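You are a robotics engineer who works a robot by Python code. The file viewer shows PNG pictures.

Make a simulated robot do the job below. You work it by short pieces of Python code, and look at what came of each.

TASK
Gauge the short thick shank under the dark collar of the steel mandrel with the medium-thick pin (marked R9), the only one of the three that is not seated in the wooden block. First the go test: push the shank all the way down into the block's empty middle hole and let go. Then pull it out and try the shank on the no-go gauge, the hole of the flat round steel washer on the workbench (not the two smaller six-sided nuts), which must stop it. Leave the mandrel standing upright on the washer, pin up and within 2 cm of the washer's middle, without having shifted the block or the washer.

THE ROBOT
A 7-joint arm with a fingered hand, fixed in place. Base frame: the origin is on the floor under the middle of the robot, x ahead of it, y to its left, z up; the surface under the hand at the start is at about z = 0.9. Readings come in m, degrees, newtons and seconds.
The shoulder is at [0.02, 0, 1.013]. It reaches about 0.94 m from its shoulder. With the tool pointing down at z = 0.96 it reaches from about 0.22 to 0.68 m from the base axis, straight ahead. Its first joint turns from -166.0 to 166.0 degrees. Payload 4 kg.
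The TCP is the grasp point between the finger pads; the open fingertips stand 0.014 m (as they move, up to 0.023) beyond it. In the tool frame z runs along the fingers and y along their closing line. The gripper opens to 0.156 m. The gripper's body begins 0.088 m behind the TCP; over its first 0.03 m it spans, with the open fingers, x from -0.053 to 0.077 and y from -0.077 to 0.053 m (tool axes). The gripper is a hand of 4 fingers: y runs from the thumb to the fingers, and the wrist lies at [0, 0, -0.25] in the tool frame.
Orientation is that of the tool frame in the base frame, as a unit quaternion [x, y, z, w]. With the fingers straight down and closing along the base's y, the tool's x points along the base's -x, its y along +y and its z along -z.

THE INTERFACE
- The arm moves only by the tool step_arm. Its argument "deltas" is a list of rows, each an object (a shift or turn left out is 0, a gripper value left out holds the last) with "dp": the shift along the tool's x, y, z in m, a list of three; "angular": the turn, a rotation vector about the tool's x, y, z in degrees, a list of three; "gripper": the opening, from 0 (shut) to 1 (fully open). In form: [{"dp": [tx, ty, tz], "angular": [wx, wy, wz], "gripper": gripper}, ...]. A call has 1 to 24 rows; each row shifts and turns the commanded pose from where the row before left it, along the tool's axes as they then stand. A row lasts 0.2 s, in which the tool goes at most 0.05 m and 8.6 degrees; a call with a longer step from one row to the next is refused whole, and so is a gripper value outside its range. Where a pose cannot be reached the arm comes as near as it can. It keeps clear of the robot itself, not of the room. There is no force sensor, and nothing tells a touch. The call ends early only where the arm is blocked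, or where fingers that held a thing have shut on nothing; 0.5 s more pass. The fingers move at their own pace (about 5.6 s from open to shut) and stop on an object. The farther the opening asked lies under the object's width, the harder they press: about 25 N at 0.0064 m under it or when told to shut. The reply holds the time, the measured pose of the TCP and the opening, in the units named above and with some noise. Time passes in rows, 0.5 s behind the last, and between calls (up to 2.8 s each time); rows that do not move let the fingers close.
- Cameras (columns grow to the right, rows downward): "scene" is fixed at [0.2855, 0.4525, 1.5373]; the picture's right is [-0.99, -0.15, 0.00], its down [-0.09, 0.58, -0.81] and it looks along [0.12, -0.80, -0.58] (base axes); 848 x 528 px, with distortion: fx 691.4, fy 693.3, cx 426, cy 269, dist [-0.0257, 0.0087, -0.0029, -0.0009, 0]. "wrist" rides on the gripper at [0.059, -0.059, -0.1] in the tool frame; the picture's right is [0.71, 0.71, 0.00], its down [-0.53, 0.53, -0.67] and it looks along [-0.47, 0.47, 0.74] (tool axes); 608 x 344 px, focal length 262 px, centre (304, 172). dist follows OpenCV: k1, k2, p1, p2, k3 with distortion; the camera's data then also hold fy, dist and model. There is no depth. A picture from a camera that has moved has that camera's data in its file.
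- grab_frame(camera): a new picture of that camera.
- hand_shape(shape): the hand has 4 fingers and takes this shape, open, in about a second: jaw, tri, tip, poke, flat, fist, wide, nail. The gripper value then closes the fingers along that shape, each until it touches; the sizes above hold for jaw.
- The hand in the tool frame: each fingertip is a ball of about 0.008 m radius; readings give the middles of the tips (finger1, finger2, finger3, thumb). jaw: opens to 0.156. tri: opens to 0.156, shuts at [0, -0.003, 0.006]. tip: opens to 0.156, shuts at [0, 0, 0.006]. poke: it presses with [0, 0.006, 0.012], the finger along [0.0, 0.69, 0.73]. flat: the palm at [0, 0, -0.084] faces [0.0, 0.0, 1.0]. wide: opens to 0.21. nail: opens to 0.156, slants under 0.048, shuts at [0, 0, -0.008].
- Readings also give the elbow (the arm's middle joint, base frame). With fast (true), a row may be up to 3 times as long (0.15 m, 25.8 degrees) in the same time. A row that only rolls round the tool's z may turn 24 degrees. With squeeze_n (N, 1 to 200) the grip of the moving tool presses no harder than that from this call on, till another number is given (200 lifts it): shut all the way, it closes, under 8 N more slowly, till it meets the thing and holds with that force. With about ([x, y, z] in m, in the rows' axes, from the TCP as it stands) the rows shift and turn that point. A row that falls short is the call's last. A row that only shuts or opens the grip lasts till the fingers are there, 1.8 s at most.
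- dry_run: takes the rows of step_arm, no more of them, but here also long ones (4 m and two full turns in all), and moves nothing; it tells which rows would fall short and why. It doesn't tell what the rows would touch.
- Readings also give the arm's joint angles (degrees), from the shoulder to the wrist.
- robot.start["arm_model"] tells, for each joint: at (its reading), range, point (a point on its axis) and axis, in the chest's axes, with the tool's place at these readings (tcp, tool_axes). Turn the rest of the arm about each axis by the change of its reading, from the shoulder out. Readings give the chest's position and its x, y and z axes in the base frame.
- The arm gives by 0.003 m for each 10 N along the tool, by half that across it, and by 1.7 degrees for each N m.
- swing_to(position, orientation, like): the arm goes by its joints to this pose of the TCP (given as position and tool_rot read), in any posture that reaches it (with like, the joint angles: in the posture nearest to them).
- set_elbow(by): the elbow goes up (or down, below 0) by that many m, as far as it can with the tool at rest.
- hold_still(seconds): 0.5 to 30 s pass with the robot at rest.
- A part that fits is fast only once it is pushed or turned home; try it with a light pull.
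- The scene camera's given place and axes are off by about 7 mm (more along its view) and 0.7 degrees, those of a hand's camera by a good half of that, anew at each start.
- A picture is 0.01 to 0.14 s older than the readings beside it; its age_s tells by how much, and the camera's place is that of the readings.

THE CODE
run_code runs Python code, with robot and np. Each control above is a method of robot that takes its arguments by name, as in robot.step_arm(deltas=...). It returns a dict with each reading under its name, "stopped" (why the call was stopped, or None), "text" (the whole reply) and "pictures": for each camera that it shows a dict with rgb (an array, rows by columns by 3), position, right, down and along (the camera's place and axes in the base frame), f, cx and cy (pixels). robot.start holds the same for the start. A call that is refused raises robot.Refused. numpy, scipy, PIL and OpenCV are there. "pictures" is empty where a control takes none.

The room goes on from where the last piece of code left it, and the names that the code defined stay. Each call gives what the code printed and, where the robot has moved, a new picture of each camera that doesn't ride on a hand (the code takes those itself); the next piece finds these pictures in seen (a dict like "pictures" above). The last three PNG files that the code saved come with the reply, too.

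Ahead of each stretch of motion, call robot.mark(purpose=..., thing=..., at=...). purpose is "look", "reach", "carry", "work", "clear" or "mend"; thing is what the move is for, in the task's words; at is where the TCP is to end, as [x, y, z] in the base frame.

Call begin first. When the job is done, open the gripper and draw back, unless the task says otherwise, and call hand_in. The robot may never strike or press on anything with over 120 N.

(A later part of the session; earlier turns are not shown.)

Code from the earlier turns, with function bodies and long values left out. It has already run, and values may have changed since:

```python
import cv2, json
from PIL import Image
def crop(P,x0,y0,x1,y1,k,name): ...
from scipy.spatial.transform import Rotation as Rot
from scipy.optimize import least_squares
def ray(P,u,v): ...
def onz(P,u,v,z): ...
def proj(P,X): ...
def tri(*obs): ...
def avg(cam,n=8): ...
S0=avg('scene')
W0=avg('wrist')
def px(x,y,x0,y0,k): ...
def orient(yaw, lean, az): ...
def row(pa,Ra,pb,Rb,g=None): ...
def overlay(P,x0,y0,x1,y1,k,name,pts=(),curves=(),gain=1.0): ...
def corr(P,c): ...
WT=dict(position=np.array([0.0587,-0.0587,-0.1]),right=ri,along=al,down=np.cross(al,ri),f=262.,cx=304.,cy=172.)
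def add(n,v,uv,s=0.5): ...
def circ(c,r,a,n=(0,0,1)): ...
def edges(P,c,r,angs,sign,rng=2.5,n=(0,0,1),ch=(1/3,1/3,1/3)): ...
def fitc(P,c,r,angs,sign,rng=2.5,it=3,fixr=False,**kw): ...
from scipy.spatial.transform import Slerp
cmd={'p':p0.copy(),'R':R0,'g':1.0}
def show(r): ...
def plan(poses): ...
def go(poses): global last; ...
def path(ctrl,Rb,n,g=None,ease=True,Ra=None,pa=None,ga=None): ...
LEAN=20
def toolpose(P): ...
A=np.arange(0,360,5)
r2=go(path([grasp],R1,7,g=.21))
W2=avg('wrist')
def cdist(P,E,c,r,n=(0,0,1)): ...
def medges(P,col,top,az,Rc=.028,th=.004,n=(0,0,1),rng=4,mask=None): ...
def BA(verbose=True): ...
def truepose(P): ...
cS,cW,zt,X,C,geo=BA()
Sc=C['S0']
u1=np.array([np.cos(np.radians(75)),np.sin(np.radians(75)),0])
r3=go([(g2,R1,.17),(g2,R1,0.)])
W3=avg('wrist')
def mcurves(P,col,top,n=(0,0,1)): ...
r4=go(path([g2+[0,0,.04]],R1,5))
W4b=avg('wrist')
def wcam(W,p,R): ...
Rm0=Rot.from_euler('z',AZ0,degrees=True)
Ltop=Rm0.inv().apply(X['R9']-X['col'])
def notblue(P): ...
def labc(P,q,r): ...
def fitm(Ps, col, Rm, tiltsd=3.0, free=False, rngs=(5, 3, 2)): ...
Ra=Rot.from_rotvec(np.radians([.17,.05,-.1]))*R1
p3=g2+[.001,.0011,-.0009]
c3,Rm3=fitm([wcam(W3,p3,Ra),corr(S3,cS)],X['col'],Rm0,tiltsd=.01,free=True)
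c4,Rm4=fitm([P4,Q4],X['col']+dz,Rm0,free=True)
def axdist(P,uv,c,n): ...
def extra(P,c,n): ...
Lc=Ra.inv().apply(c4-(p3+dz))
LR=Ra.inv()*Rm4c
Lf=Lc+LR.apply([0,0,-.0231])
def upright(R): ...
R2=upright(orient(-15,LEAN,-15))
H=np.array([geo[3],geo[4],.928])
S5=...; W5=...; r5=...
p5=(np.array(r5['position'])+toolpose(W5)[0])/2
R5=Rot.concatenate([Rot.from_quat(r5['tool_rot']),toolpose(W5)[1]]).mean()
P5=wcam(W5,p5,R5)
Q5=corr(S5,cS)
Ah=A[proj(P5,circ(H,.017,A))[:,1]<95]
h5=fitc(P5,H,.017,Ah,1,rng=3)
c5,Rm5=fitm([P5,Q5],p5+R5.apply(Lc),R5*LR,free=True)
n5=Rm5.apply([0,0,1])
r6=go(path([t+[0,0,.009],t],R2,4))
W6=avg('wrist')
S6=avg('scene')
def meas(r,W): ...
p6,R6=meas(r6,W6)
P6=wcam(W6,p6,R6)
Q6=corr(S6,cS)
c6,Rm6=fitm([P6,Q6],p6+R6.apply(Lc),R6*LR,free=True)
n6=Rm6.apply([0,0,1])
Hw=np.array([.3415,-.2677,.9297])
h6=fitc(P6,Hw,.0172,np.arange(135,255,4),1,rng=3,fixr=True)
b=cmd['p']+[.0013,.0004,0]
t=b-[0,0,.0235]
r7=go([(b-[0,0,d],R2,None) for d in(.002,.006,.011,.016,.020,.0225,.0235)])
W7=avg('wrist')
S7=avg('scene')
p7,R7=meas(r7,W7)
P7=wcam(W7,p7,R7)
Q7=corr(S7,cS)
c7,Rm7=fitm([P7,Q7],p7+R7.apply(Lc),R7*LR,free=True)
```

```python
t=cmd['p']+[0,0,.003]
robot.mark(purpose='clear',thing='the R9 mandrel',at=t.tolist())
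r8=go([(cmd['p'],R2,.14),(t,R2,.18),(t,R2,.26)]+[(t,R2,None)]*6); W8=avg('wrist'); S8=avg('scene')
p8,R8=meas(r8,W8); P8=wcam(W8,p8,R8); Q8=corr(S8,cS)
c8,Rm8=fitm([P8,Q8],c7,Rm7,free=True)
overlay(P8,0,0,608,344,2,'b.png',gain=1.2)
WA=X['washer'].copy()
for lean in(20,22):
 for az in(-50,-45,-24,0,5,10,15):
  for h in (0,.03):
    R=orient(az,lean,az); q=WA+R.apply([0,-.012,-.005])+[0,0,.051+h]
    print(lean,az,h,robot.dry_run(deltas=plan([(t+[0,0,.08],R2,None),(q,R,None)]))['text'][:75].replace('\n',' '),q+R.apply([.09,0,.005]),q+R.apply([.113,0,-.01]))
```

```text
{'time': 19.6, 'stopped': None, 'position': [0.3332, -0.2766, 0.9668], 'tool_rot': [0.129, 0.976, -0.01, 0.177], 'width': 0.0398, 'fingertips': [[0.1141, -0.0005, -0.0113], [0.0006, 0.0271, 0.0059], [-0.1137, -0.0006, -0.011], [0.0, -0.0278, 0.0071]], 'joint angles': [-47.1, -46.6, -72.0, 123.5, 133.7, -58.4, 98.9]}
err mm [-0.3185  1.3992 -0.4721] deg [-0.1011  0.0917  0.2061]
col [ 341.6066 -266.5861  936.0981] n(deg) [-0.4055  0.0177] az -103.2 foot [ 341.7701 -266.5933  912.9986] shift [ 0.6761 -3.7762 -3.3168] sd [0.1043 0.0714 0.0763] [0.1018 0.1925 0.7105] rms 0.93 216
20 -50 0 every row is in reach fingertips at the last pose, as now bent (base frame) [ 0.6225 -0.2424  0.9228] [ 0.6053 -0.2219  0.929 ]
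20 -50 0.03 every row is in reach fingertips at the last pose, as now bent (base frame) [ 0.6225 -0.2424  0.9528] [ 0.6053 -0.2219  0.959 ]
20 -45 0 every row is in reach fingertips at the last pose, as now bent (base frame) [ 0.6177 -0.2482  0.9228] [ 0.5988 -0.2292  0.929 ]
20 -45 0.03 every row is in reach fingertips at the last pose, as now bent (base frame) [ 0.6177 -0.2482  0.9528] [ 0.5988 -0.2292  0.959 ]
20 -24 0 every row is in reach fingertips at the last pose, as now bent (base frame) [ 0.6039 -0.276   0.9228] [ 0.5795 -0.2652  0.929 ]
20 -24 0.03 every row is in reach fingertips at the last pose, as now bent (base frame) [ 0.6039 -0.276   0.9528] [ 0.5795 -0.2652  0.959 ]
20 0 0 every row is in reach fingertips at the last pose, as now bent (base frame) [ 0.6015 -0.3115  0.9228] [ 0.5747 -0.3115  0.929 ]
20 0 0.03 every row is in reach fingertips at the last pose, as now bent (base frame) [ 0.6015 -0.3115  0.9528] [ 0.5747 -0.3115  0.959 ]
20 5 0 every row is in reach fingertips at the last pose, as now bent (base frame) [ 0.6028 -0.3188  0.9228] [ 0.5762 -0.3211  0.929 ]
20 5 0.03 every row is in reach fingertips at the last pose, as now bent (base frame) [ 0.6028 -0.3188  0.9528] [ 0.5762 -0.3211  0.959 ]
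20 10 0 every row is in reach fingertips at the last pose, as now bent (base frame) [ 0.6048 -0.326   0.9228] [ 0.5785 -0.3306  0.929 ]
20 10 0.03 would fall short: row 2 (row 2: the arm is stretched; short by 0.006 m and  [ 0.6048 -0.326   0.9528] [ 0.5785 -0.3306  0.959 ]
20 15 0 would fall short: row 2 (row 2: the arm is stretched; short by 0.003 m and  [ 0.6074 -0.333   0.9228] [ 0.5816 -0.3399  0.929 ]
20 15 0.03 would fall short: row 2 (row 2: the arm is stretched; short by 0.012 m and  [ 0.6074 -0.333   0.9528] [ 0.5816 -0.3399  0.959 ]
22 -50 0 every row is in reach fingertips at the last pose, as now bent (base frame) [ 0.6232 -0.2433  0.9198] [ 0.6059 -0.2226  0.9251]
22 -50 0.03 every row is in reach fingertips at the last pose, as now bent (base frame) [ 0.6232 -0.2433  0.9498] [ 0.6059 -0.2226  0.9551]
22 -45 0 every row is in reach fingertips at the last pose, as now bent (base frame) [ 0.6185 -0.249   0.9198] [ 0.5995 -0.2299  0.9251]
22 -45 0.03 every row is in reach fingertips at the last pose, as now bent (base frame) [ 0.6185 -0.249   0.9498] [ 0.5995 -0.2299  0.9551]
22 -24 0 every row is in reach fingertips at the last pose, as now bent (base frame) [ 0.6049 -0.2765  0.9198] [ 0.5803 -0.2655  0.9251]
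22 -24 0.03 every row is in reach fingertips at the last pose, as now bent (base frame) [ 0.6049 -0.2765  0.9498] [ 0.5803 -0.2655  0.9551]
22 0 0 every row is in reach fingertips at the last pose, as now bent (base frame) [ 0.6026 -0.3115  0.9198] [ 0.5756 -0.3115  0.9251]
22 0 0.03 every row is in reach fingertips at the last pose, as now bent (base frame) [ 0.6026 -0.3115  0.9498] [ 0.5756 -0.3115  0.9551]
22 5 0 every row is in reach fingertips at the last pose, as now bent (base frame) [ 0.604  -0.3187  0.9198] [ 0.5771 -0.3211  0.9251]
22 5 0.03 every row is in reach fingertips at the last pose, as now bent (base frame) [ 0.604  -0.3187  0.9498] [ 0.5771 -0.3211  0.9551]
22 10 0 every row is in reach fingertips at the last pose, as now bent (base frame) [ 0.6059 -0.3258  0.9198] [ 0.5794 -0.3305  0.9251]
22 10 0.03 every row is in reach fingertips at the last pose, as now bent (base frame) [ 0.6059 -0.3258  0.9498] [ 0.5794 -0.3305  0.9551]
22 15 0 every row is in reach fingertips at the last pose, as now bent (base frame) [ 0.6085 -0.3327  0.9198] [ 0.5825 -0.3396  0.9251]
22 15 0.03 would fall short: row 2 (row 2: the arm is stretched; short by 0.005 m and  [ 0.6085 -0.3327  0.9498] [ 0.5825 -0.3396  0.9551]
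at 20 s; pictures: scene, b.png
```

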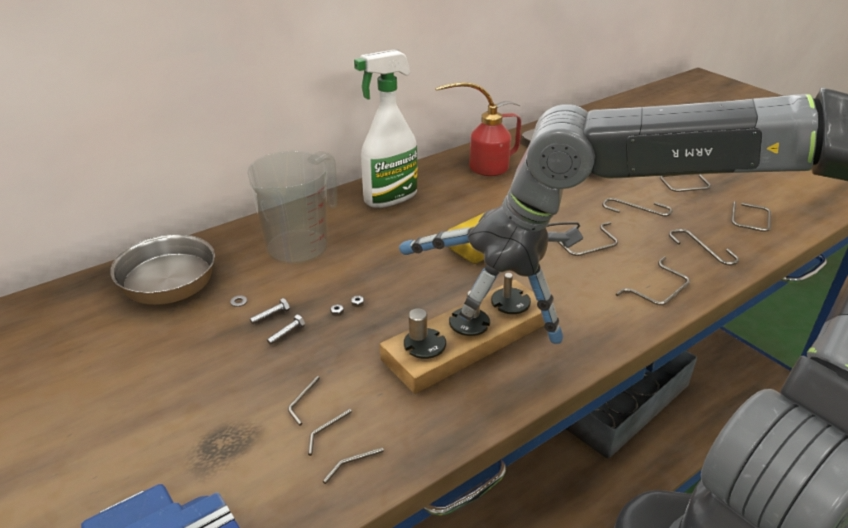

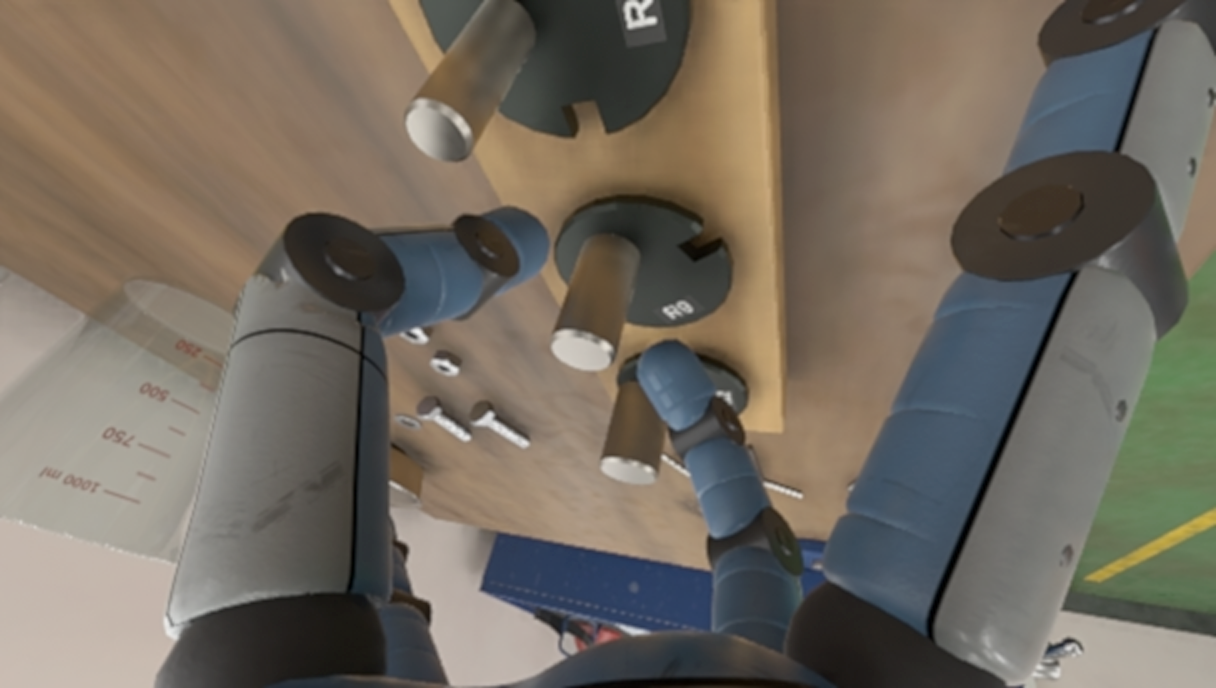

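```python
overlay(Sc,100,140,350,320,5,'a.png',gain=1.1)
overlay(W0,0,0,120,240,4,'b.png',gain=1.2)
top8=c8+Rm8.apply(Ltop); m=p8+R8.apply([0,0,.005]); u2=np.array([np.cos(np.radians(-15)),np.sin(np.radians(-15)),0])
d=top8-Rm8.apply([0,0,.012])-m; print('pin-pinch',d*1000,d@u2*1000,d@R8.apply([0,1,0])*1000)
d=c3+Rm3.apply(Ltop)-Rm3.apply([0,0,.012])-(p3+Ra.apply([0,0,.005])); print('first grip',d*1000,d@u1*1000,d@Ra.apply([0,1,0])*1000)
```

```text
pin-pinch [ 3.1241 -0.7578 -0.4226] 3.2138092035619703 0.05698971855957194
first grip [0.6189 1.2369 0.7607] 1.3549476454897529 -0.2740712251392798
at 20 s; pictures: a.png, b.png
```

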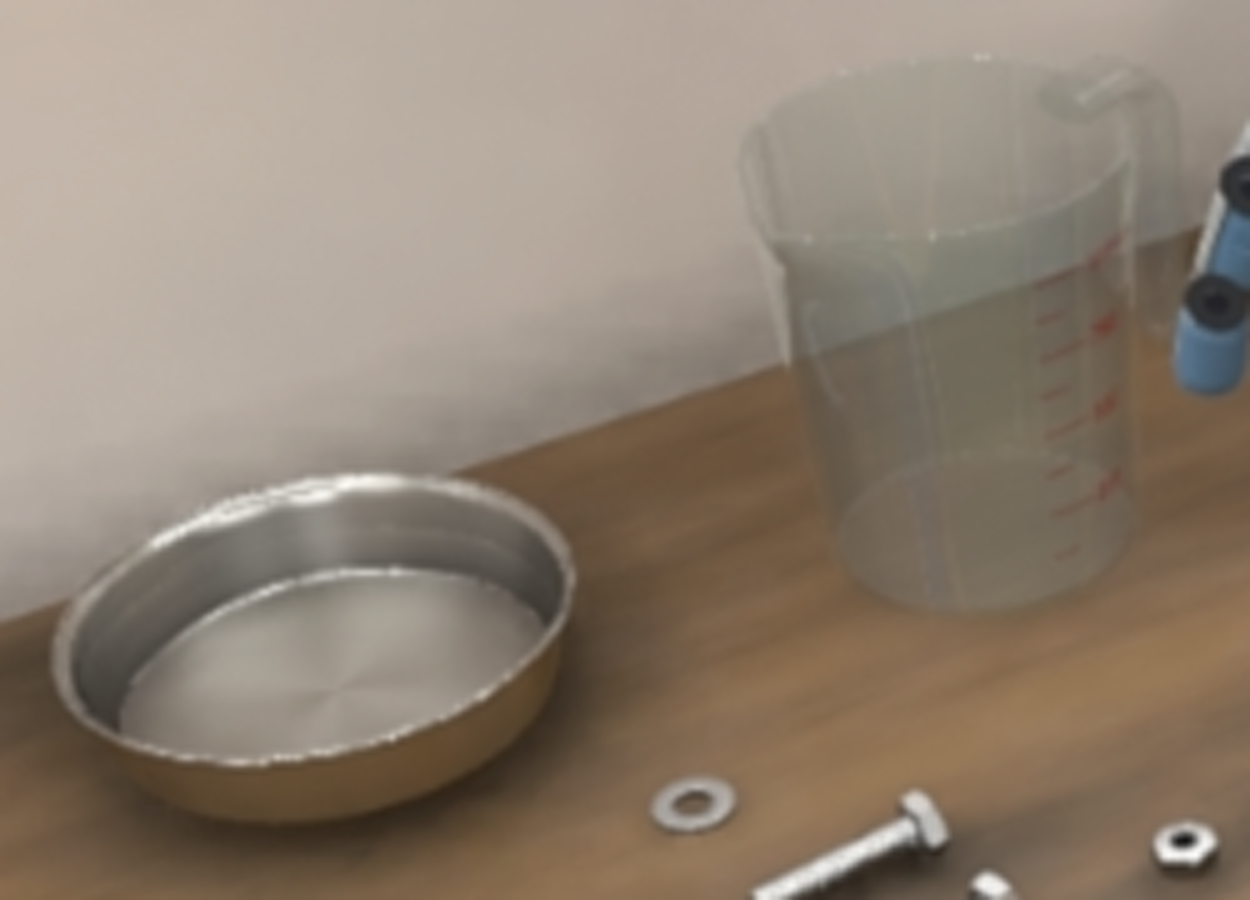

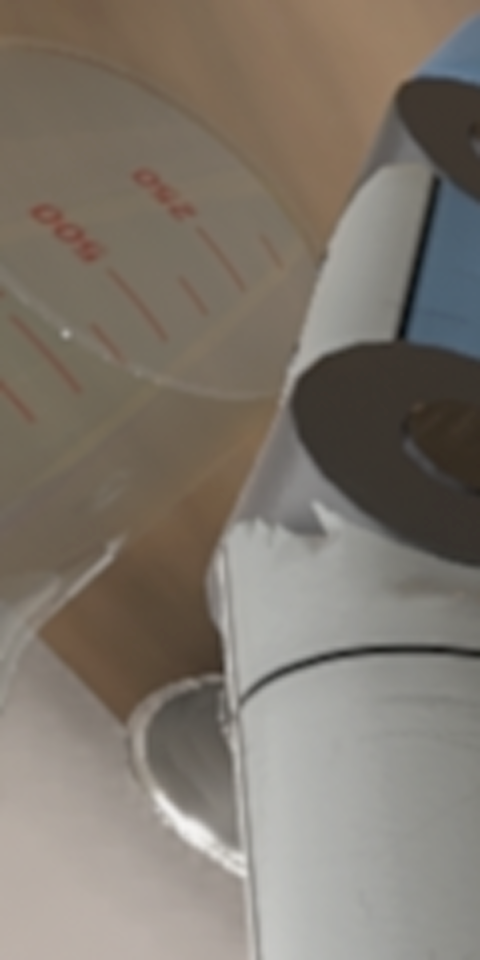

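```python
for nm,W,r,c,Rm,u in (('W2',W2,r2,X['col'],Rm0,u1),('W3',W3,r3,X['col'],Rm0,u1),('W4',W4b,r4,c4,Rm0,u1),('W5',W5,r5,c5,Rm5,u2),('W7',W7,r7,c7,Rm7,u2),('W8',W8,r8,c8,Rm8,u2)):
    p,R=meas(r,W); c_,R_=fitm([wcam(W,p,R)],c,Rm)
    d=c_+R_.apply(Ltop-[0,0,.012])-(p+R.apply([0,0,.005])); print('   ',nm,'u %.2f y %.2f z %.2f'%(d@u*1000,d@R.apply([0,1,0])*1000,d[2]*1000))
bc=onz(Sc,*px(337,690,100,140,5),.903)
E=np.array([px(*q,100,140,5) for q in[(55,660),(150,543),(370,474),(520,505),(577,580),(480,700),(250,767),(100,730)]])
s=least_squares(lambda x:cdist(Sc,E,[bc[0],bc[1],x[0]],x[1]),[.94,.07],x_scale=.01); print('bowl',bc,s.x,s.fun,'gap',np.hypot(*(bc-WA)[:2])-s.x[1])
jc=onz(Sc,*px(985,527,100,140,5),.902)
E=np.array([px(*q,100,140,5) for q in[(980,55),(845,72),(1135,130),(1065,205),(932,236)]])
s=least_squares(lambda x:cdist(Sc,E,[jc[0],jc[1],x[0]],x[1]),[1.04,.06],x_scale=.01); print('jug',jc,s.x,s.fun,onz(Sc,*px(765,235,100,140,5),s.x[0]))
```

```text
col [602.0839 -58.1059 924.2856] n(deg) [-0.0293 -0.3809] az -13.0 foot [602.0957 -57.9523 901.1861] shift [ 0.  0. -0.] sd [0.0829 0.1641 0.1519] [0.2586 0.1131 0.9361] rms 0.46 106
    W2 u -2.01 y 0.59 z 1.38
col [601.7909 -57.4419 925.4784] n(deg) [-1.1256 -0.1693] az -12.8 foot [602.2447 -57.3736 902.383 ] shift [ 0. -0. -0.] sd [0.0994 0.1839 0.1711] [0.3302 0.1246 0.9678] rms 0.59 97
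    W3 u 2.11 y 0.23 z 0.48
col [603.2439 -56.5382 965.1992] n(deg) [-2.0373  0.3325] az -12.5 foot [604.0653 -56.6722 942.1142] shift [-0.  0. -0.] sd [0.1015 0.1871 0.1767] [0.3266 0.1265 1.0376] rms 0.64 94
    W4 u 2.11 y 0.30 z 0.43
col [ 345.1319 -269.015   975.8962] n(deg) [-0.1152  0.3973] az -104.1 foot [ 345.1783 -269.1752  952.7968] shift [-0. -0.  0.] sd [0.2077 0.0971 0.1767] [0.1602 0.3531 0.9811] rms 0.81 95
    W5 u 2.56 y 0.38 z 0.14
col [ 341.0645 -267.0876  936.123 ] n(deg) [-0.1352 -0.083 ] az -104.2 foot [ 341.119  -267.0542  913.023 ] shift [-0.  0.  0.] sd [0.1163 0.0363 0.038 ] [0.1238 0.3255 0.6793] rms 0.38 97
    W7 u 2.79 y 0.29 z 0.51
col [ 341.5098 -266.6476  936.2089] n(deg) [-0.2845 -0.012 ] az -104.0 foot [ 341.6245 -266.6428  913.1092] shift [ 0. -0. -0.] sd [0.1764 0.0864 0.1583] [0.1201 0.2428 0.9705] rms 0.43 108
    W8 u 3.03 y -0.03 z -0.31
bowl [ 0.8153 -0.3356  0.903 ] [0.9319 0.0757] [ 0.5671  0.5159 -0.7843 -0.0331 -0.9823 -0.1141 -0.3688  0.9165] gap 0.05853013352664674
jug [ 0.6454 -0.4553  0.902 ] [1.0429 0.0605] [ 0.1299  0.1478 -0.258   0.005   0.264 ] [ 0.6762 -0.3914  1.0429]
at 20 s; pictures: none, as the robot has not moved
```

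```python
g9=cmd['p']+.0022*u2+[0,0,.001]
robot.mark(purpose='reach',thing='the R9 mandrel',at=g9.tolist())
r9=go([(g9,R2,.21),(g9,R2,.16)]); W9=avg('wrist')
def inhand(W,r,c,Rm):
    p,R=meas(r,W); c_,R_=fitm([wcam(W,p,R)],c,Rm); u=np.cross(R.apply([0,1,0]),[0,0,1])
    d=c_+R_.apply(Ltop-[0,0,.012])-(p+R.apply([0,0,.005])); print('    u %.2f y %.2f z %.2f'%(d@u*1000,d@R.apply([0,1,0])*1000,d[2]*1000))
    return p,R,c_,R_,d@u
p9,R9_,c9,Rm9,du=inhand(W9,r9,c8,Rm8)
if abs(du-.0003)<.0012:
    r10=go([(g9,R2,0.)]); W10=avg('wrist'); p10,R10,c10,Rm10,du=inhand(W10,r10,c9,Rm9)
    overlay(W10,0,0,608,344,2,'b.png',gain=1.2)
```

```text
{'time': 21.2, 'stopped': None, 'position': [0.335, -0.2782, 0.9681], 'tool_rot': [0.129, 0.976, -0.01, 0.177], 'width': 0.0235, 'fingertips': [[0.1115, 0.0, -0.0074], [-0.0001, 0.0216, 0.0064], [-0.1137, -0.0006, -0.011], [0.0001, -0.0224, 0.0068]], 'joint angles': [-47.6, -46.4, -72.2, 123.1, 133.8, -58.5, 98.9]}
err mm [-0.6436  0.3686 -0.1721] deg [-0.1011  0.0917  0.2061]
col [ 341.3002 -266.9001  936.7223] n(deg) [-0.2116  0.0051] az -103.7 foot [ 341.3855 -266.9021  913.6224] shift [ 0. -0. -0.] sd [0.1645 0.0931 0.1573] [0.1196 0.2464 0.9   ] rms 0.42 104
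    u 0.92 y 0.04 z -1.43
{'time': 22.6, 'stopped': None, 'position': [0.335, -0.2783, 0.9674], 'tool_rot': [0.129, 0.976, -0.01, 0.177], 'width': 0.0132, 'fingertips': [[0.0987, -0.0001, 0.0009], [0.0002, 0.0141, 0.0061], [-0.1018, 0.0003, -0.0013], [-0.0005, -0.0146, 0.0061]], 'joint angles': [-47.6, -46.4, -72.3, 123.1, 133.7, -58.4, 98.9]}
err mm [-0.6436  0.2686 -0.8721] deg [-0.1011  0.0917  0.2061]
col [ 340.1337 -266.5743  936.917 ] n(deg) [-0.1345  0.2949] az -104.7 foot [ 340.1879 -266.6932  913.8173] shift [-0.  0.  0.] sd [0.1638 0.0911 0.1537] [0.1215 0.2809 0.8989] rms 0.4 101
    u -0.53 y 0.26 z -0.55
at 23 s; pictures: scene, b.png
```

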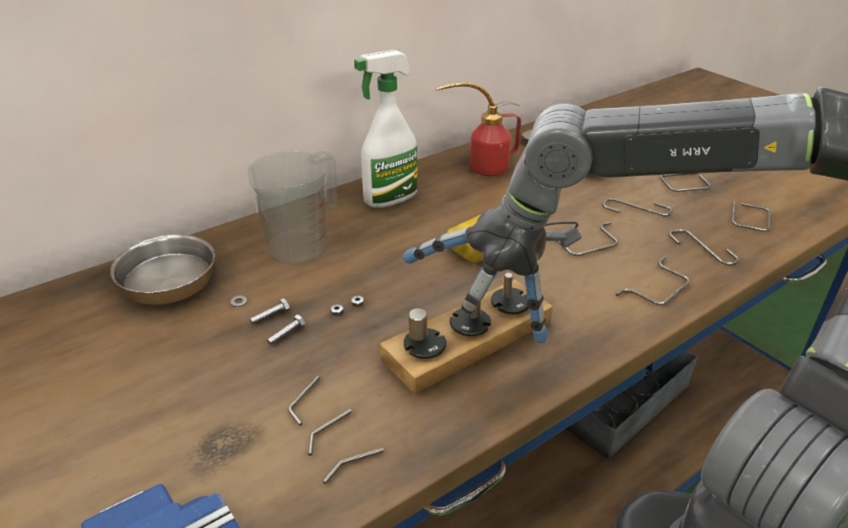

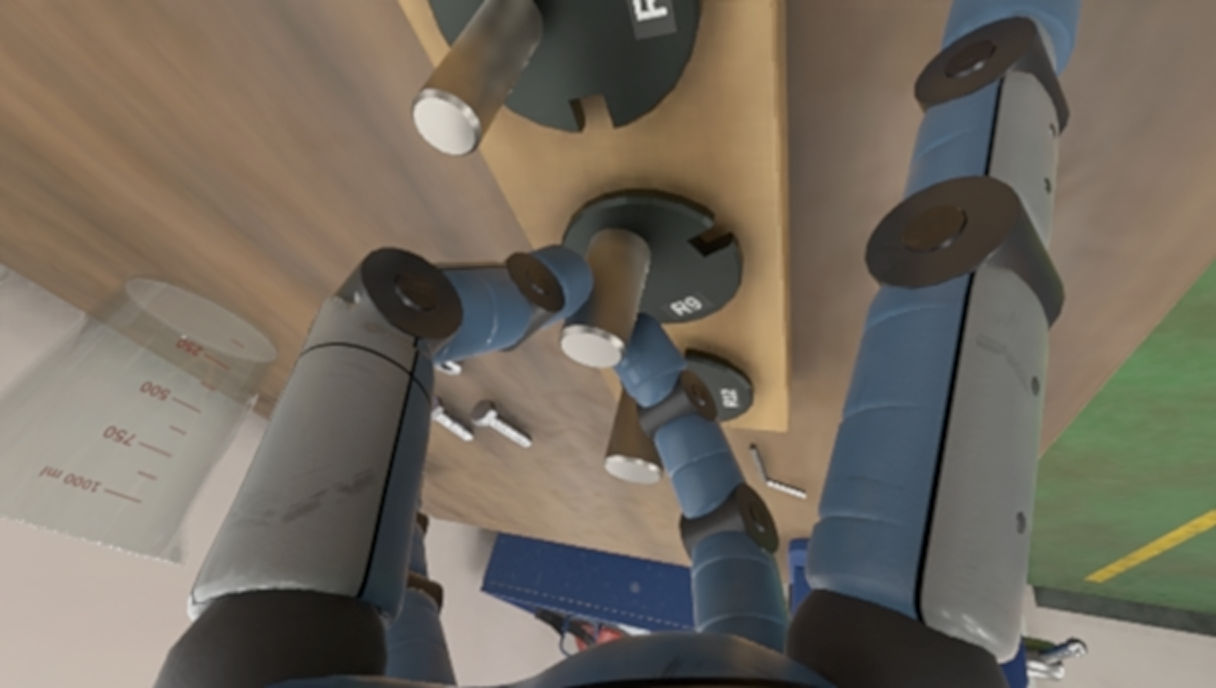

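```python
b=cmd['p']+[.0006,0,0]; t=b+[0,0,.04]
robot.mark(purpose='work',thing='the R9 mandrel, out of the block',at=t.tolist())
r11=go([(b+[0,0,d],R2,None) for d in(.002,.006,.011,.017,.024,.032,.04)]); W11=avg('wrist'); S11=avg('scene')
p11,R11,c11,Rm11,du=inhand(W11,r11,c10+[.001,0,.04],Rm10)
overlay(W11,0,0,608,344,2,'b.png',gain=1.2)
def shift(Pa,Pb,u,v,h=7):
    a=Pa['fl'].mean(2).astype(np.float32); b=Pb['fl'].mean(2).astype(np.float32)
    M=np.array([[1,0,u-h],[0,1,v-h]],np.float32)
    try: cc,M=cv2.findTransformECC(a[v-h:v+h+1,u-h:u+h+1],b,M,cv2.MOTION_TRANSLATION,(3,100,1e-6),None,1)
    except cv2.error: return None
    return (M[:,2]-[u-h,v-h]).round(2),round(cc,2)
print('block corners px shift',[shift(S0,S11,*q) for q in[(381,345),(415,385),(550,308)]])
```

```text
{'time': 24.5, 'stopped': 'stopped in row 7: the held thing left the tool; the commanded pose is now the measured one', 'position': [0.3369, -0.2791, 1.0072], 'tool_rot': [0.129, 0.976, -0.01, 0.177], 'width': 0.0, 'fingertips': [[0.1143, -0.0006, -0.0107], [0.0001, 0.0069, 0.0082], [-0.1145, 0.0001, -0.012], [0.0002, -0.0068, 0.0071]], 'joint angles': [-46.8, -45.8, -67.9, 118.7, 137.0, -63.8, 97.5]}
err mm [ 0.6564 -0.5314 -1.0721] deg [-0.1011  0.0917  0.2061]
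col [ 338.8654 -266.9742  983.8952] n(deg) [-9.6132 -3.3297] az -97.6 foot [ 342.7412 -265.6318  961.1623] shift [ 0.  0. -0.] sd [0.5013 0.3549 0.5446] [0.5301 1.1789 3.9577] rms 4.59 36
    u -4.80 y -2.78 z 5.65
block corners px shift [(array([-0.02, -0.06]), 1.0), (array([-0.02,  0.07]), 1.0), (array([-7.95,  4.37]), 0.73)]
at 24 s; pictures: scene, b.png
```

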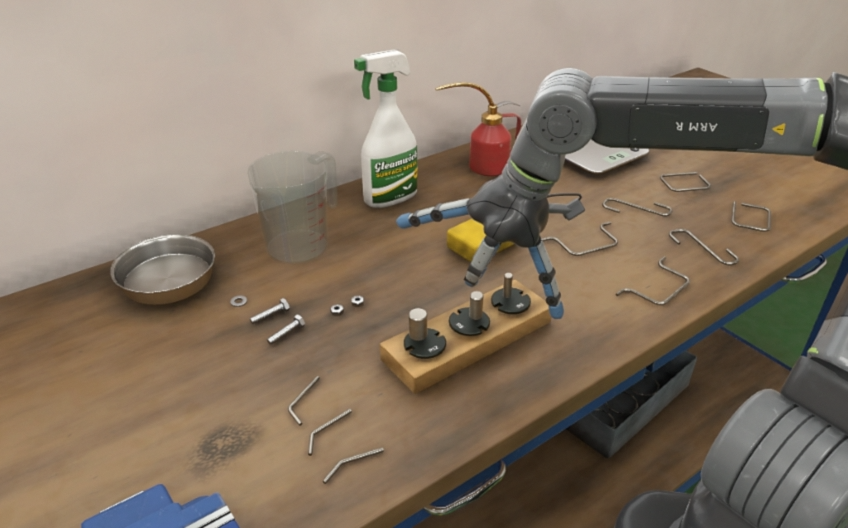

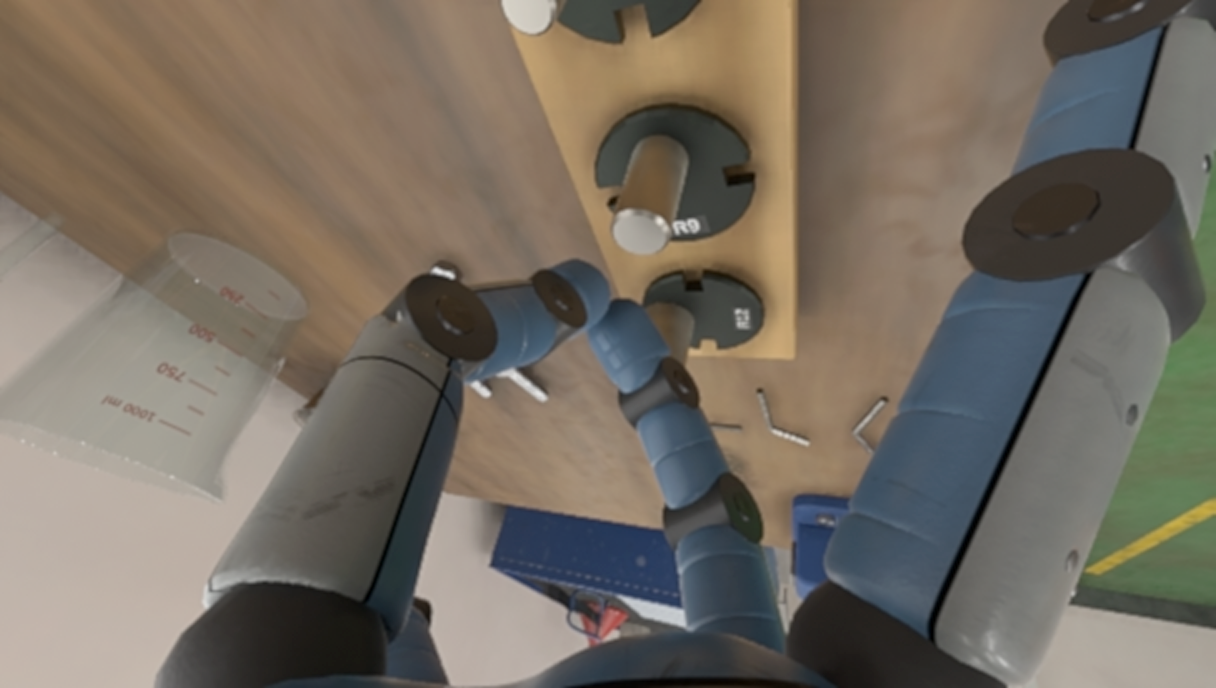

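```python
print(r11['text'])
cmd['p']=np.array(r11['position']); cmd['R']=Rot.from_quat(r11['tool_rot'])
p11,R11=meas(r11,W11); P11=wcam(W11,p11,R11); Q11=corr(S11,cS)
c11,Rm11=fitm([P11,Q11],np.array([.3415,-.267,.9355]),Rot.from_euler('z',-128,degrees=True),free=True,rngs=(6,4,3,2))
print('static W9->W10',[shift(W9,W10,*q,h=9) for q in[(392,213),(223,60),(296,58),(251,210),(316,234)]])
print('mandrel W9->W10',[shift(W9,W10,*q,h=9) for q in[(354,120),(342,153)]])
def tile(Ws,b,k,name,gain=1.3,cols=2):
    ims=[cv2.resize(W['rgb'][b[1]:b[3],b[0]:b[2]],None,fx=k,fy=k,interpolation=cv2.INTER_CUBIC) for W in Ws]
    im=np.vstack([np.hstack(ims[i:i+cols]) for i in range(0,len(ims),cols)]); Image.fromarray((255*(im/255.)**(1/gain)).astype(np.uint8)).save(name)
tile([W7,W9,W10,W11],(220,80,390,230),4,'a.png')
tile([S7,S8,S11,S0],(435,270,505,345),8,'b.png')
```

```text
time: 24.5
position: [0.3369, -0.2791, 1.0072]
tool_rot: [0.129, 0.976, -0.01, 0.177]
width: 0.0
shape: tip
fingertips: [[0.1143, -0.0006, -0.0107], [0.0001, 0.0069, 0.0082], [-0.1145, 0.0001, -0.012], [0.0002, -0.0068, 0.0071]]
joint angles: [-46.8, -45.8, -67.9, 118.7, 137.0, -63.8, 97.5]
elbow: [-0.1085, -0.1879, 1.2489]
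joints allow a turn about the tool's z of: [90.0, -290.0]
chest position: [-0.0001, -0.0006, 1.0121]
chest axes: [[1.0, 0.0, 0.0], [0.0, 1.0, 0.0], [0.0, 0.0, 1.0]]
stopped in row 7: the held thing left the tool; the commanded pose is now the measured one
col [ 341.3649 -265.9519  935.6574] n(deg) [-0.4849  0.2352] az -126.7 foot [ 341.5604 -266.0467  912.5584] shift [ 0.8178 -3.0778 -1.8729] sd [0.1159 0.0796 0.1747] [0.1689 0.2504 0.7995] rms 0.55 216
static W9->W10 [(array([-0.02,  0.63]), 1.0), (array([1.58, 2.57]), 0.94), (array([-0.21,  0.68]), 1.0), (array([-0.14,  0.49]), 1.0), (array([-0.27,  0.73]), 1.0)]
mandrel W9->W10 [(array([2.11, 0.05]), 0.98), (array([1.38, 0.36]), 0.97)]
at 24 s; pictures: a.png, b.png
```

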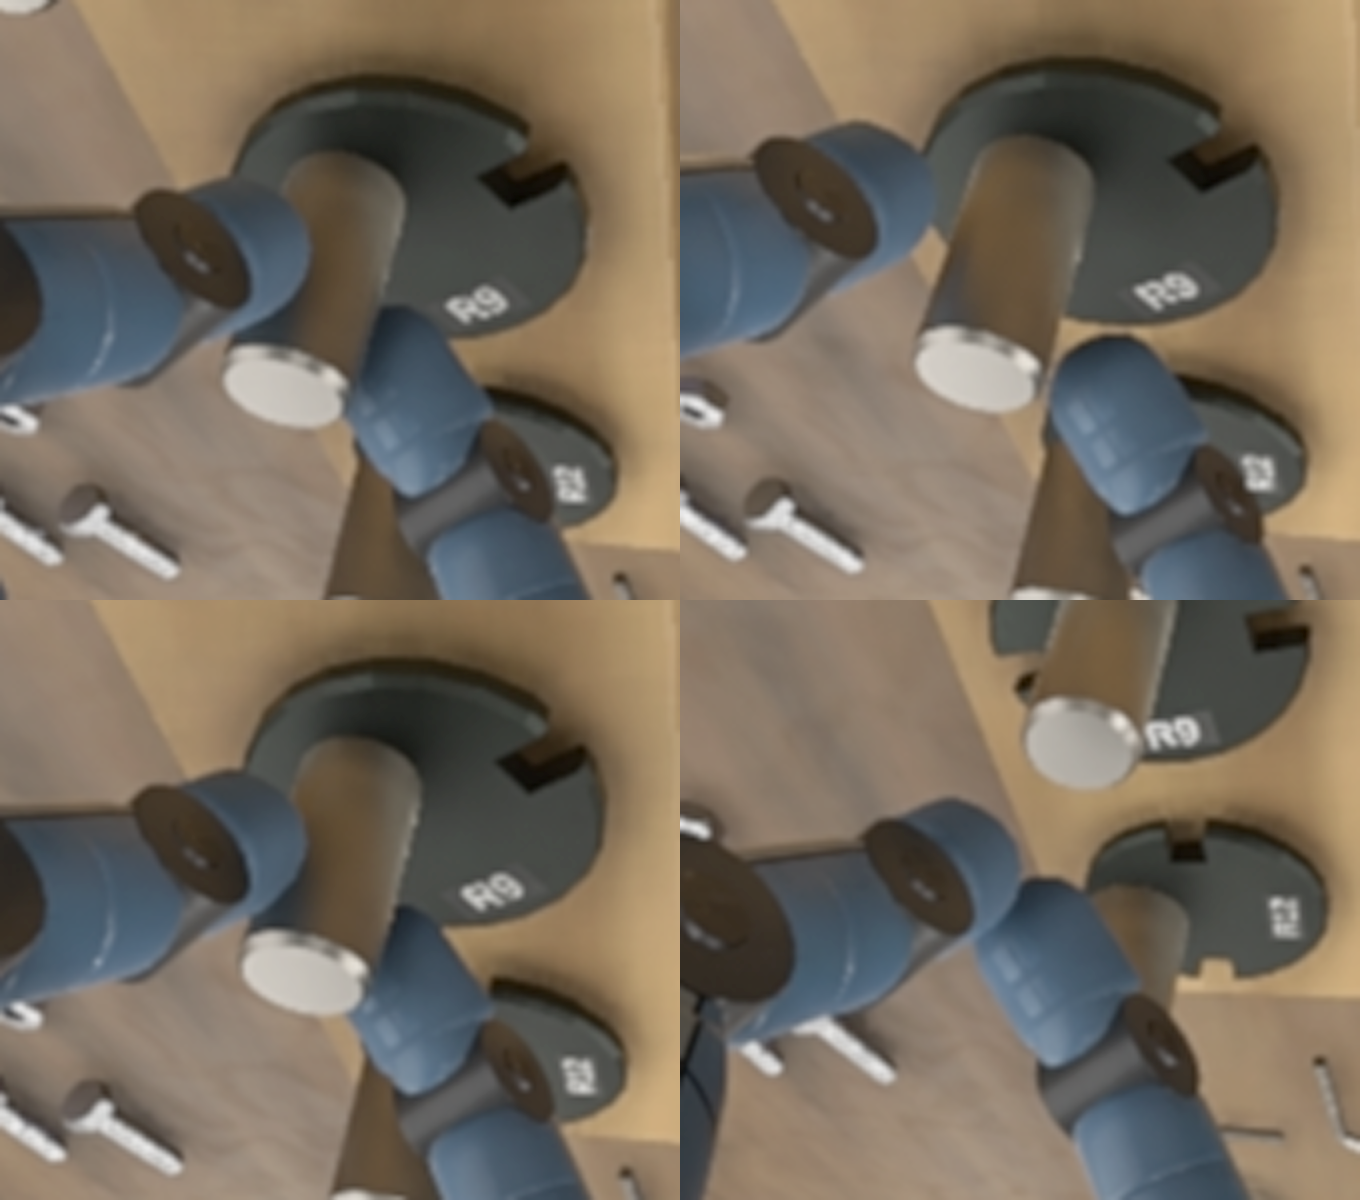

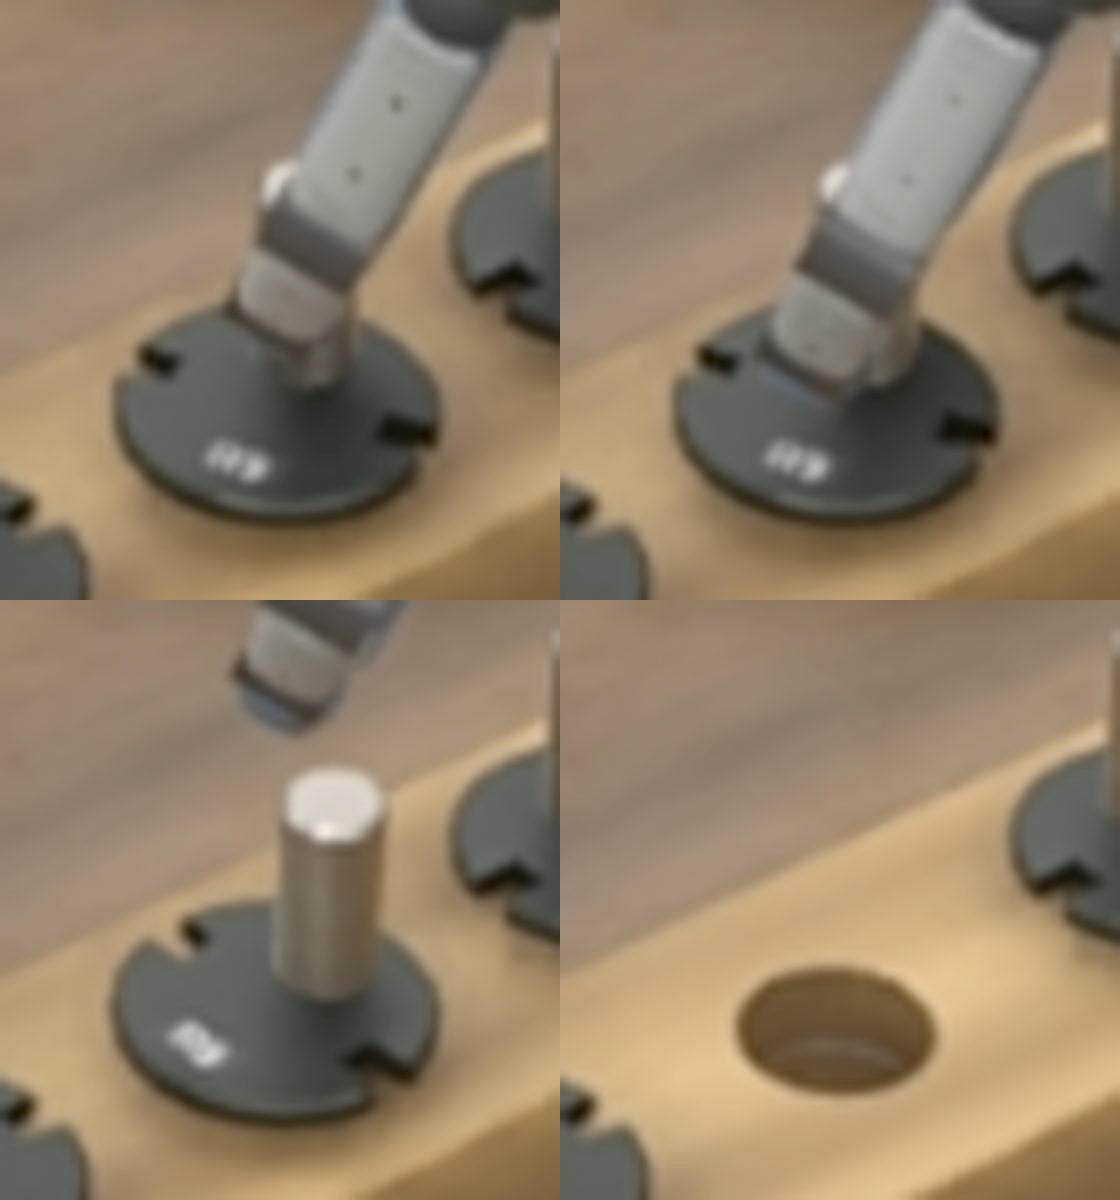

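```python
T=corr(WT,cW)
def onx(uv,x):
    o,d=ray(T,*uv); return o+d*(x-o[0])/d[0]
print('thumb distal joint: open .040',onx((487/2,241/2),.011),' .033',onx((498/2,253/2),.011),'grip',onx((537/2,282/2),.011),'shut',onx((559/2,295/2),.011))
print('thumb mid joint: open .040',onx((347/2,259/2),.011),'grip',onx((414/2,289/2),.011))
top11=c11+Rm11.apply(Ltop)
r6top=onz(P8,*px(440,129,0,0,2),(c8+Rm8.apply(Ltop))[2]); print('R6 top',r6top,'R9 top',top11)
for psi in(-25,-30,-36.7):
    R=orient(psi,LEAN,psi); u=np.cross(R.apply([0,1,0]),[0,0,1]); g=top11-[0,0,.0145]-.002*u-R.apply([0,0,.005])
    print(psi,'R6 top in tool',R.inv().apply(r6top-g))
tp=lambda r,p,R:p+R.apply(np.array(r['fingertips']))[[1,3]]
sh=np.array([.0008,-.0031,-.0019])
overlay(Q11,445,240,515,320,12,'a.png',curves=[proj(Q11,circ(t+sh,.008,A,t-Q11['position'])) for t in tp(r11,p11,R11)]+[proj(Q11,sh+p11+R11.apply(np.linspace([0,.028,-.01],[0,.05,-.036],12))),proj(Q11,circ(top11+sh,.0079,A))],gain=1.3)
overlay(P11,250,100,360,220,9,'b.png',curves=[proj(P11,circ(t,.008,A,t-P11['position'])) for t in tp(r11,p11,R11)],gain=1.3)
```

```text
thumb distal joint: open .040 [ 0.011  -0.0401 -0.0183]  .033 [ 0.011  -0.0373 -0.0193] grip [ 0.011  -0.0277 -0.019 ] shut [ 0.011  -0.0219 -0.0178]
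thumb mid joint: open .040 [ 0.011  -0.058  -0.0446] grip [ 0.011  -0.0484 -0.042 ]
R6 top [ 0.2934 -0.3267  0.9735] R9 top [ 0.3339 -0.2754  0.9731]
-25 R6 top in tool [ 0.0071 -0.0637 -0.0135]
-30 R6 top in tool [ 0.0018 -0.0647 -0.0116]
-36.7 R6 top in tool [-0.0053 -0.0654 -0.009 ]
at 24 s; pictures: a.png, b.png
```

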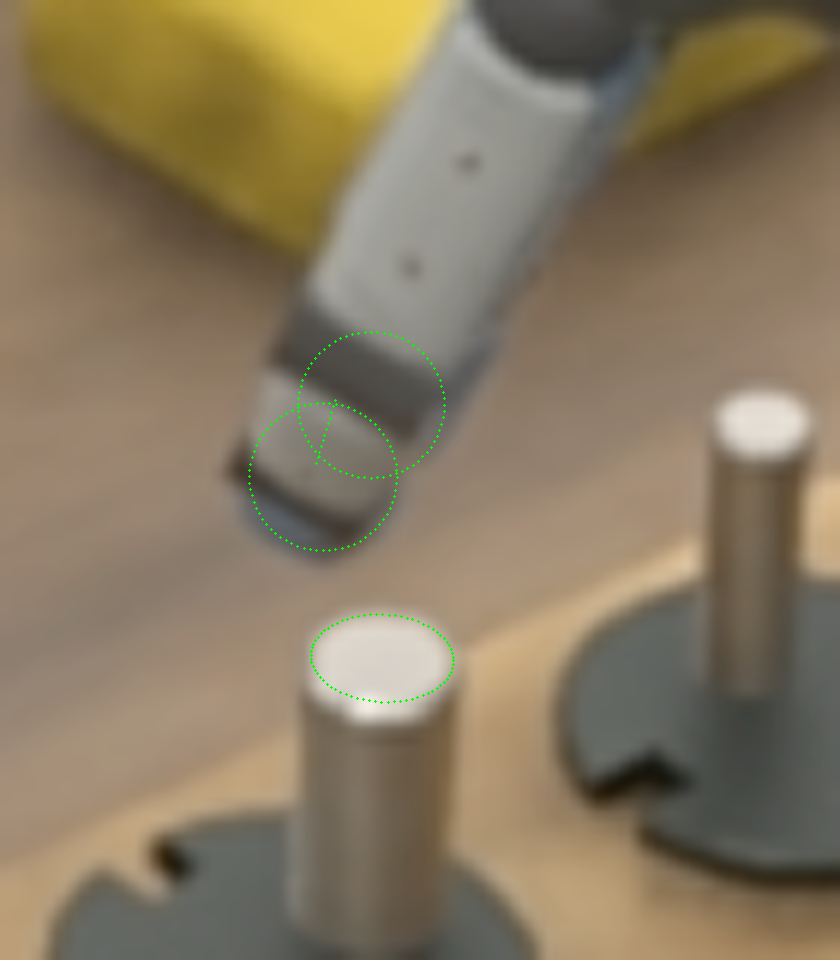

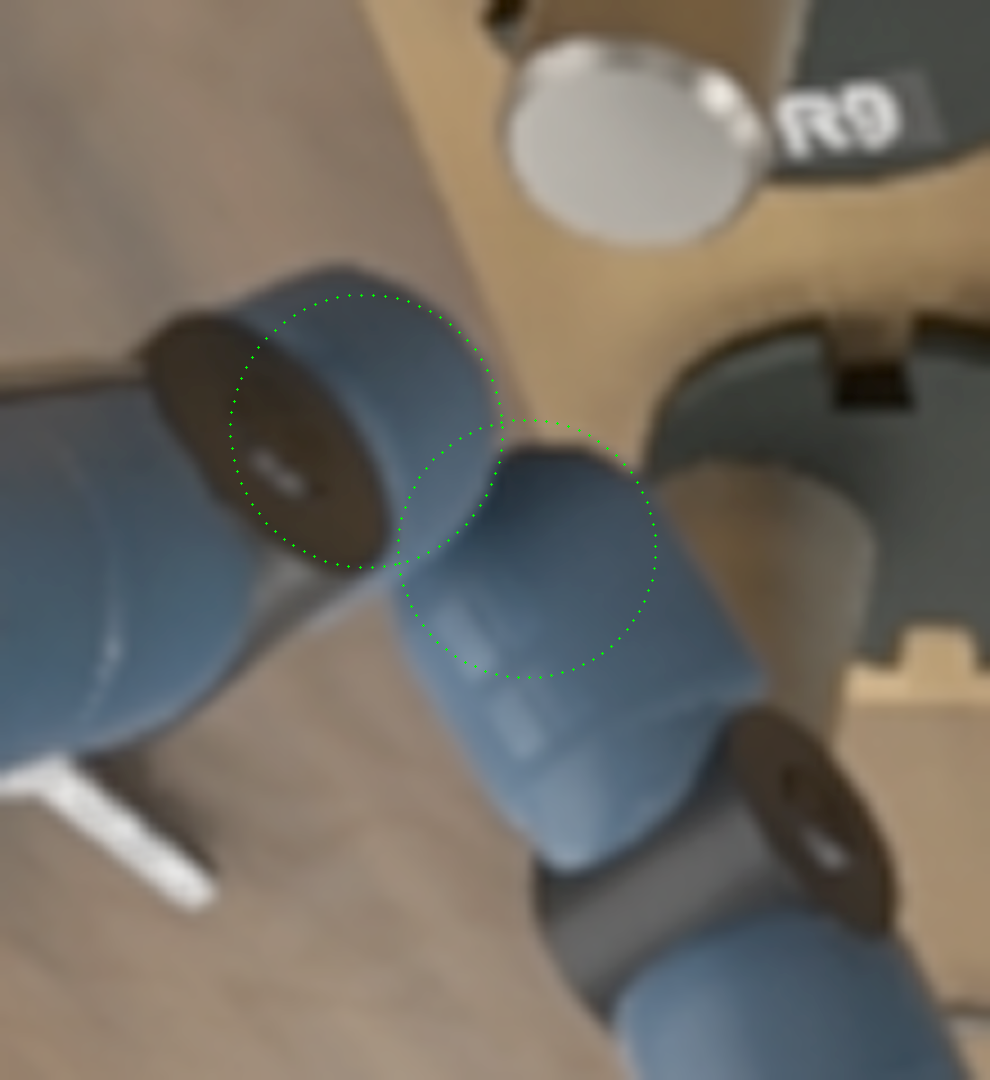

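```python
R3=orient(-36.7,LEAN,-36.7); u3=np.cross(R3.apply([0,1,0]),[0,0,1])
g12=top11-[0,0,.0135]-.0021*u3-R3.apply([0,0,.005])-np.array([-.0003,.0008,-.0006])
robot.mark(purpose='mend',thing='the R9 mandrel',at=g12.tolist())
pa=cmd['p'].copy(); sl=Slerp([0,1],Rot.concatenate([cmd['R'],R3]))
ps=[]
for a,b,g in zip([.1,.28,.5,.72,.9,1,1,1,1,1],[.02,.06,.12,.2,.32,.48,.66,.83,.95,1],[.04,.08,.12,.16,.2,.2,.2,.2,.2,.2]):
    q=pa+(g12-pa)*[a,a,b]; ps.append((q,sl(a),g))
r12=go(ps); W12=avg('wrist'); S12=avg('scene')
p12,R12,c12,Rm12,du=inhand(W12,r12,c11,Rm11)
overlay(W12,0,0,608,344,2,'b.png',gain=1.2)
```

```text
{'time': 26.9, 'stopped': None, 'position': [0.332, -0.2741, 0.9652], 'tool_rot': [0.307, 0.935, -0.053, 0.167], 'width': 0.0315, 'fingertips': [[0.1128, -0.0001, -0.0091], [-0.0005, 0.0231, 0.0054], [-0.1119, -0.0002, -0.0089], [0.0003, -0.0243, 0.0058]], 'joint angles': [-42.0, -33.8, -68.5, 126.6, 135.9, -52.7, 121.4]}
err mm [ 0.8505 -0.1897  0.3085] deg [ 0.0455 -0.269   0.3803]
col [ 342.1472 -266.48    936.6755] n(deg) [-0.2739  0.2006] az -127.7 foot [ 342.2576 -266.5609  913.5759] shift [0. 0. 0.] sd [0.1566 0.0575 0.1555] [0.1628 0.1612 0.8931] rms 0.36 99
    u 1.18 y -0.36 z 1.90
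at 27 s; pictures: scene, b.png
```

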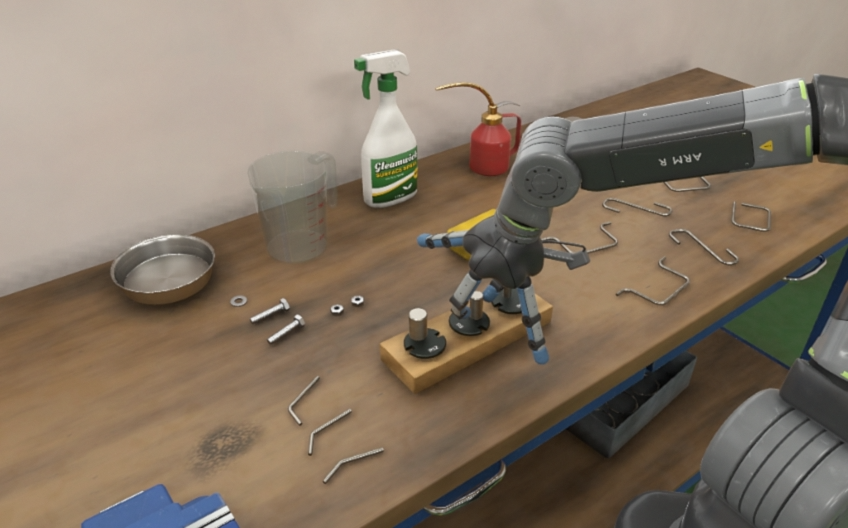

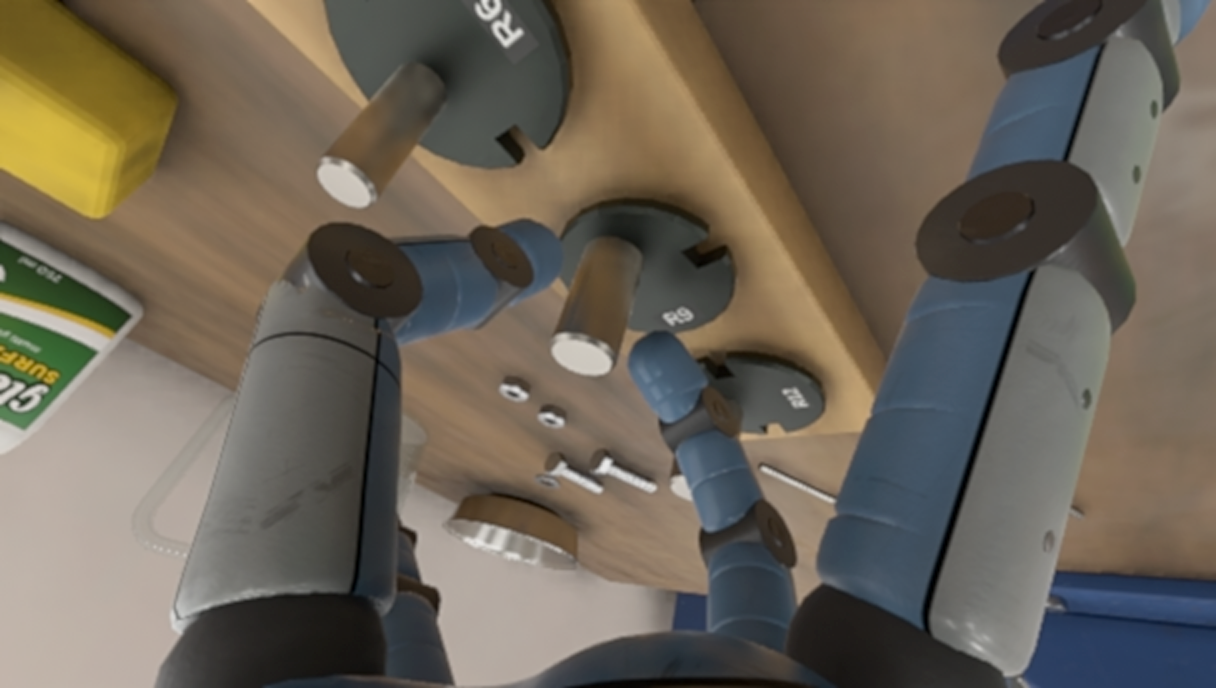

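```python
g13=cmd['p']-.0009*u3-.0003*R3.apply([0,1,0])
robot.mark(purpose='mend',thing='the R9 mandrel',at=g13.tolist())
r13=go([(g13,R3,.16)]); W13=avg('wrist')
p13,R13,c13,Rm13,du=inhand(W13,r13,c12,Rm12)
if abs(du-.0022)<.0006:
    r14=go([(g13,R3,0.)]+[(g13,R3,None)]*4); W14=avg('wrist'); S14=avg('scene'); p14,R14,c14,Rm14,du=inhand(W14,r14,c13,Rm13)
    tile([W7,W13,W10,W14],(220,80,390,230),4,'a.png')
    overlay(S14,435,270,505,345,12,'b.png',gain=1.3)
```

```text
{'time': 28.3, 'stopped': None, 'position': [0.3303, -0.2747, 0.965], 'tool_rot': [0.309, 0.934, -0.054, 0.168], 'width': 0.0247, 'fingertips': [[0.1021, 0.0, -0.0009], [0.0001, 0.0139, 0.0033], [-0.1036, -0.0001, -0.0028], [0.0001, -0.0161, 0.0037]], 'joint angles': [-41.6, -34.1, -68.2, 126.8, 135.8, -52.8, 121.3]}
err mm [ 0.0514 -1.087   0.1085] deg [-0.0657 -0.372   0.1178]
col [ 340.8878 -267.3622  936.7117] n(deg) [-0.5624 -0.9848] az -124.8 foot [ 341.1145 -266.9651  913.6163] shift [0. 0. 0.] sd [0.1883 0.0697 0.1638] [0.2008 0.29   0.9513] rms 0.42 98
    u 3.01 y -0.42 z 1.72
at 28 s; pictures: scene
```

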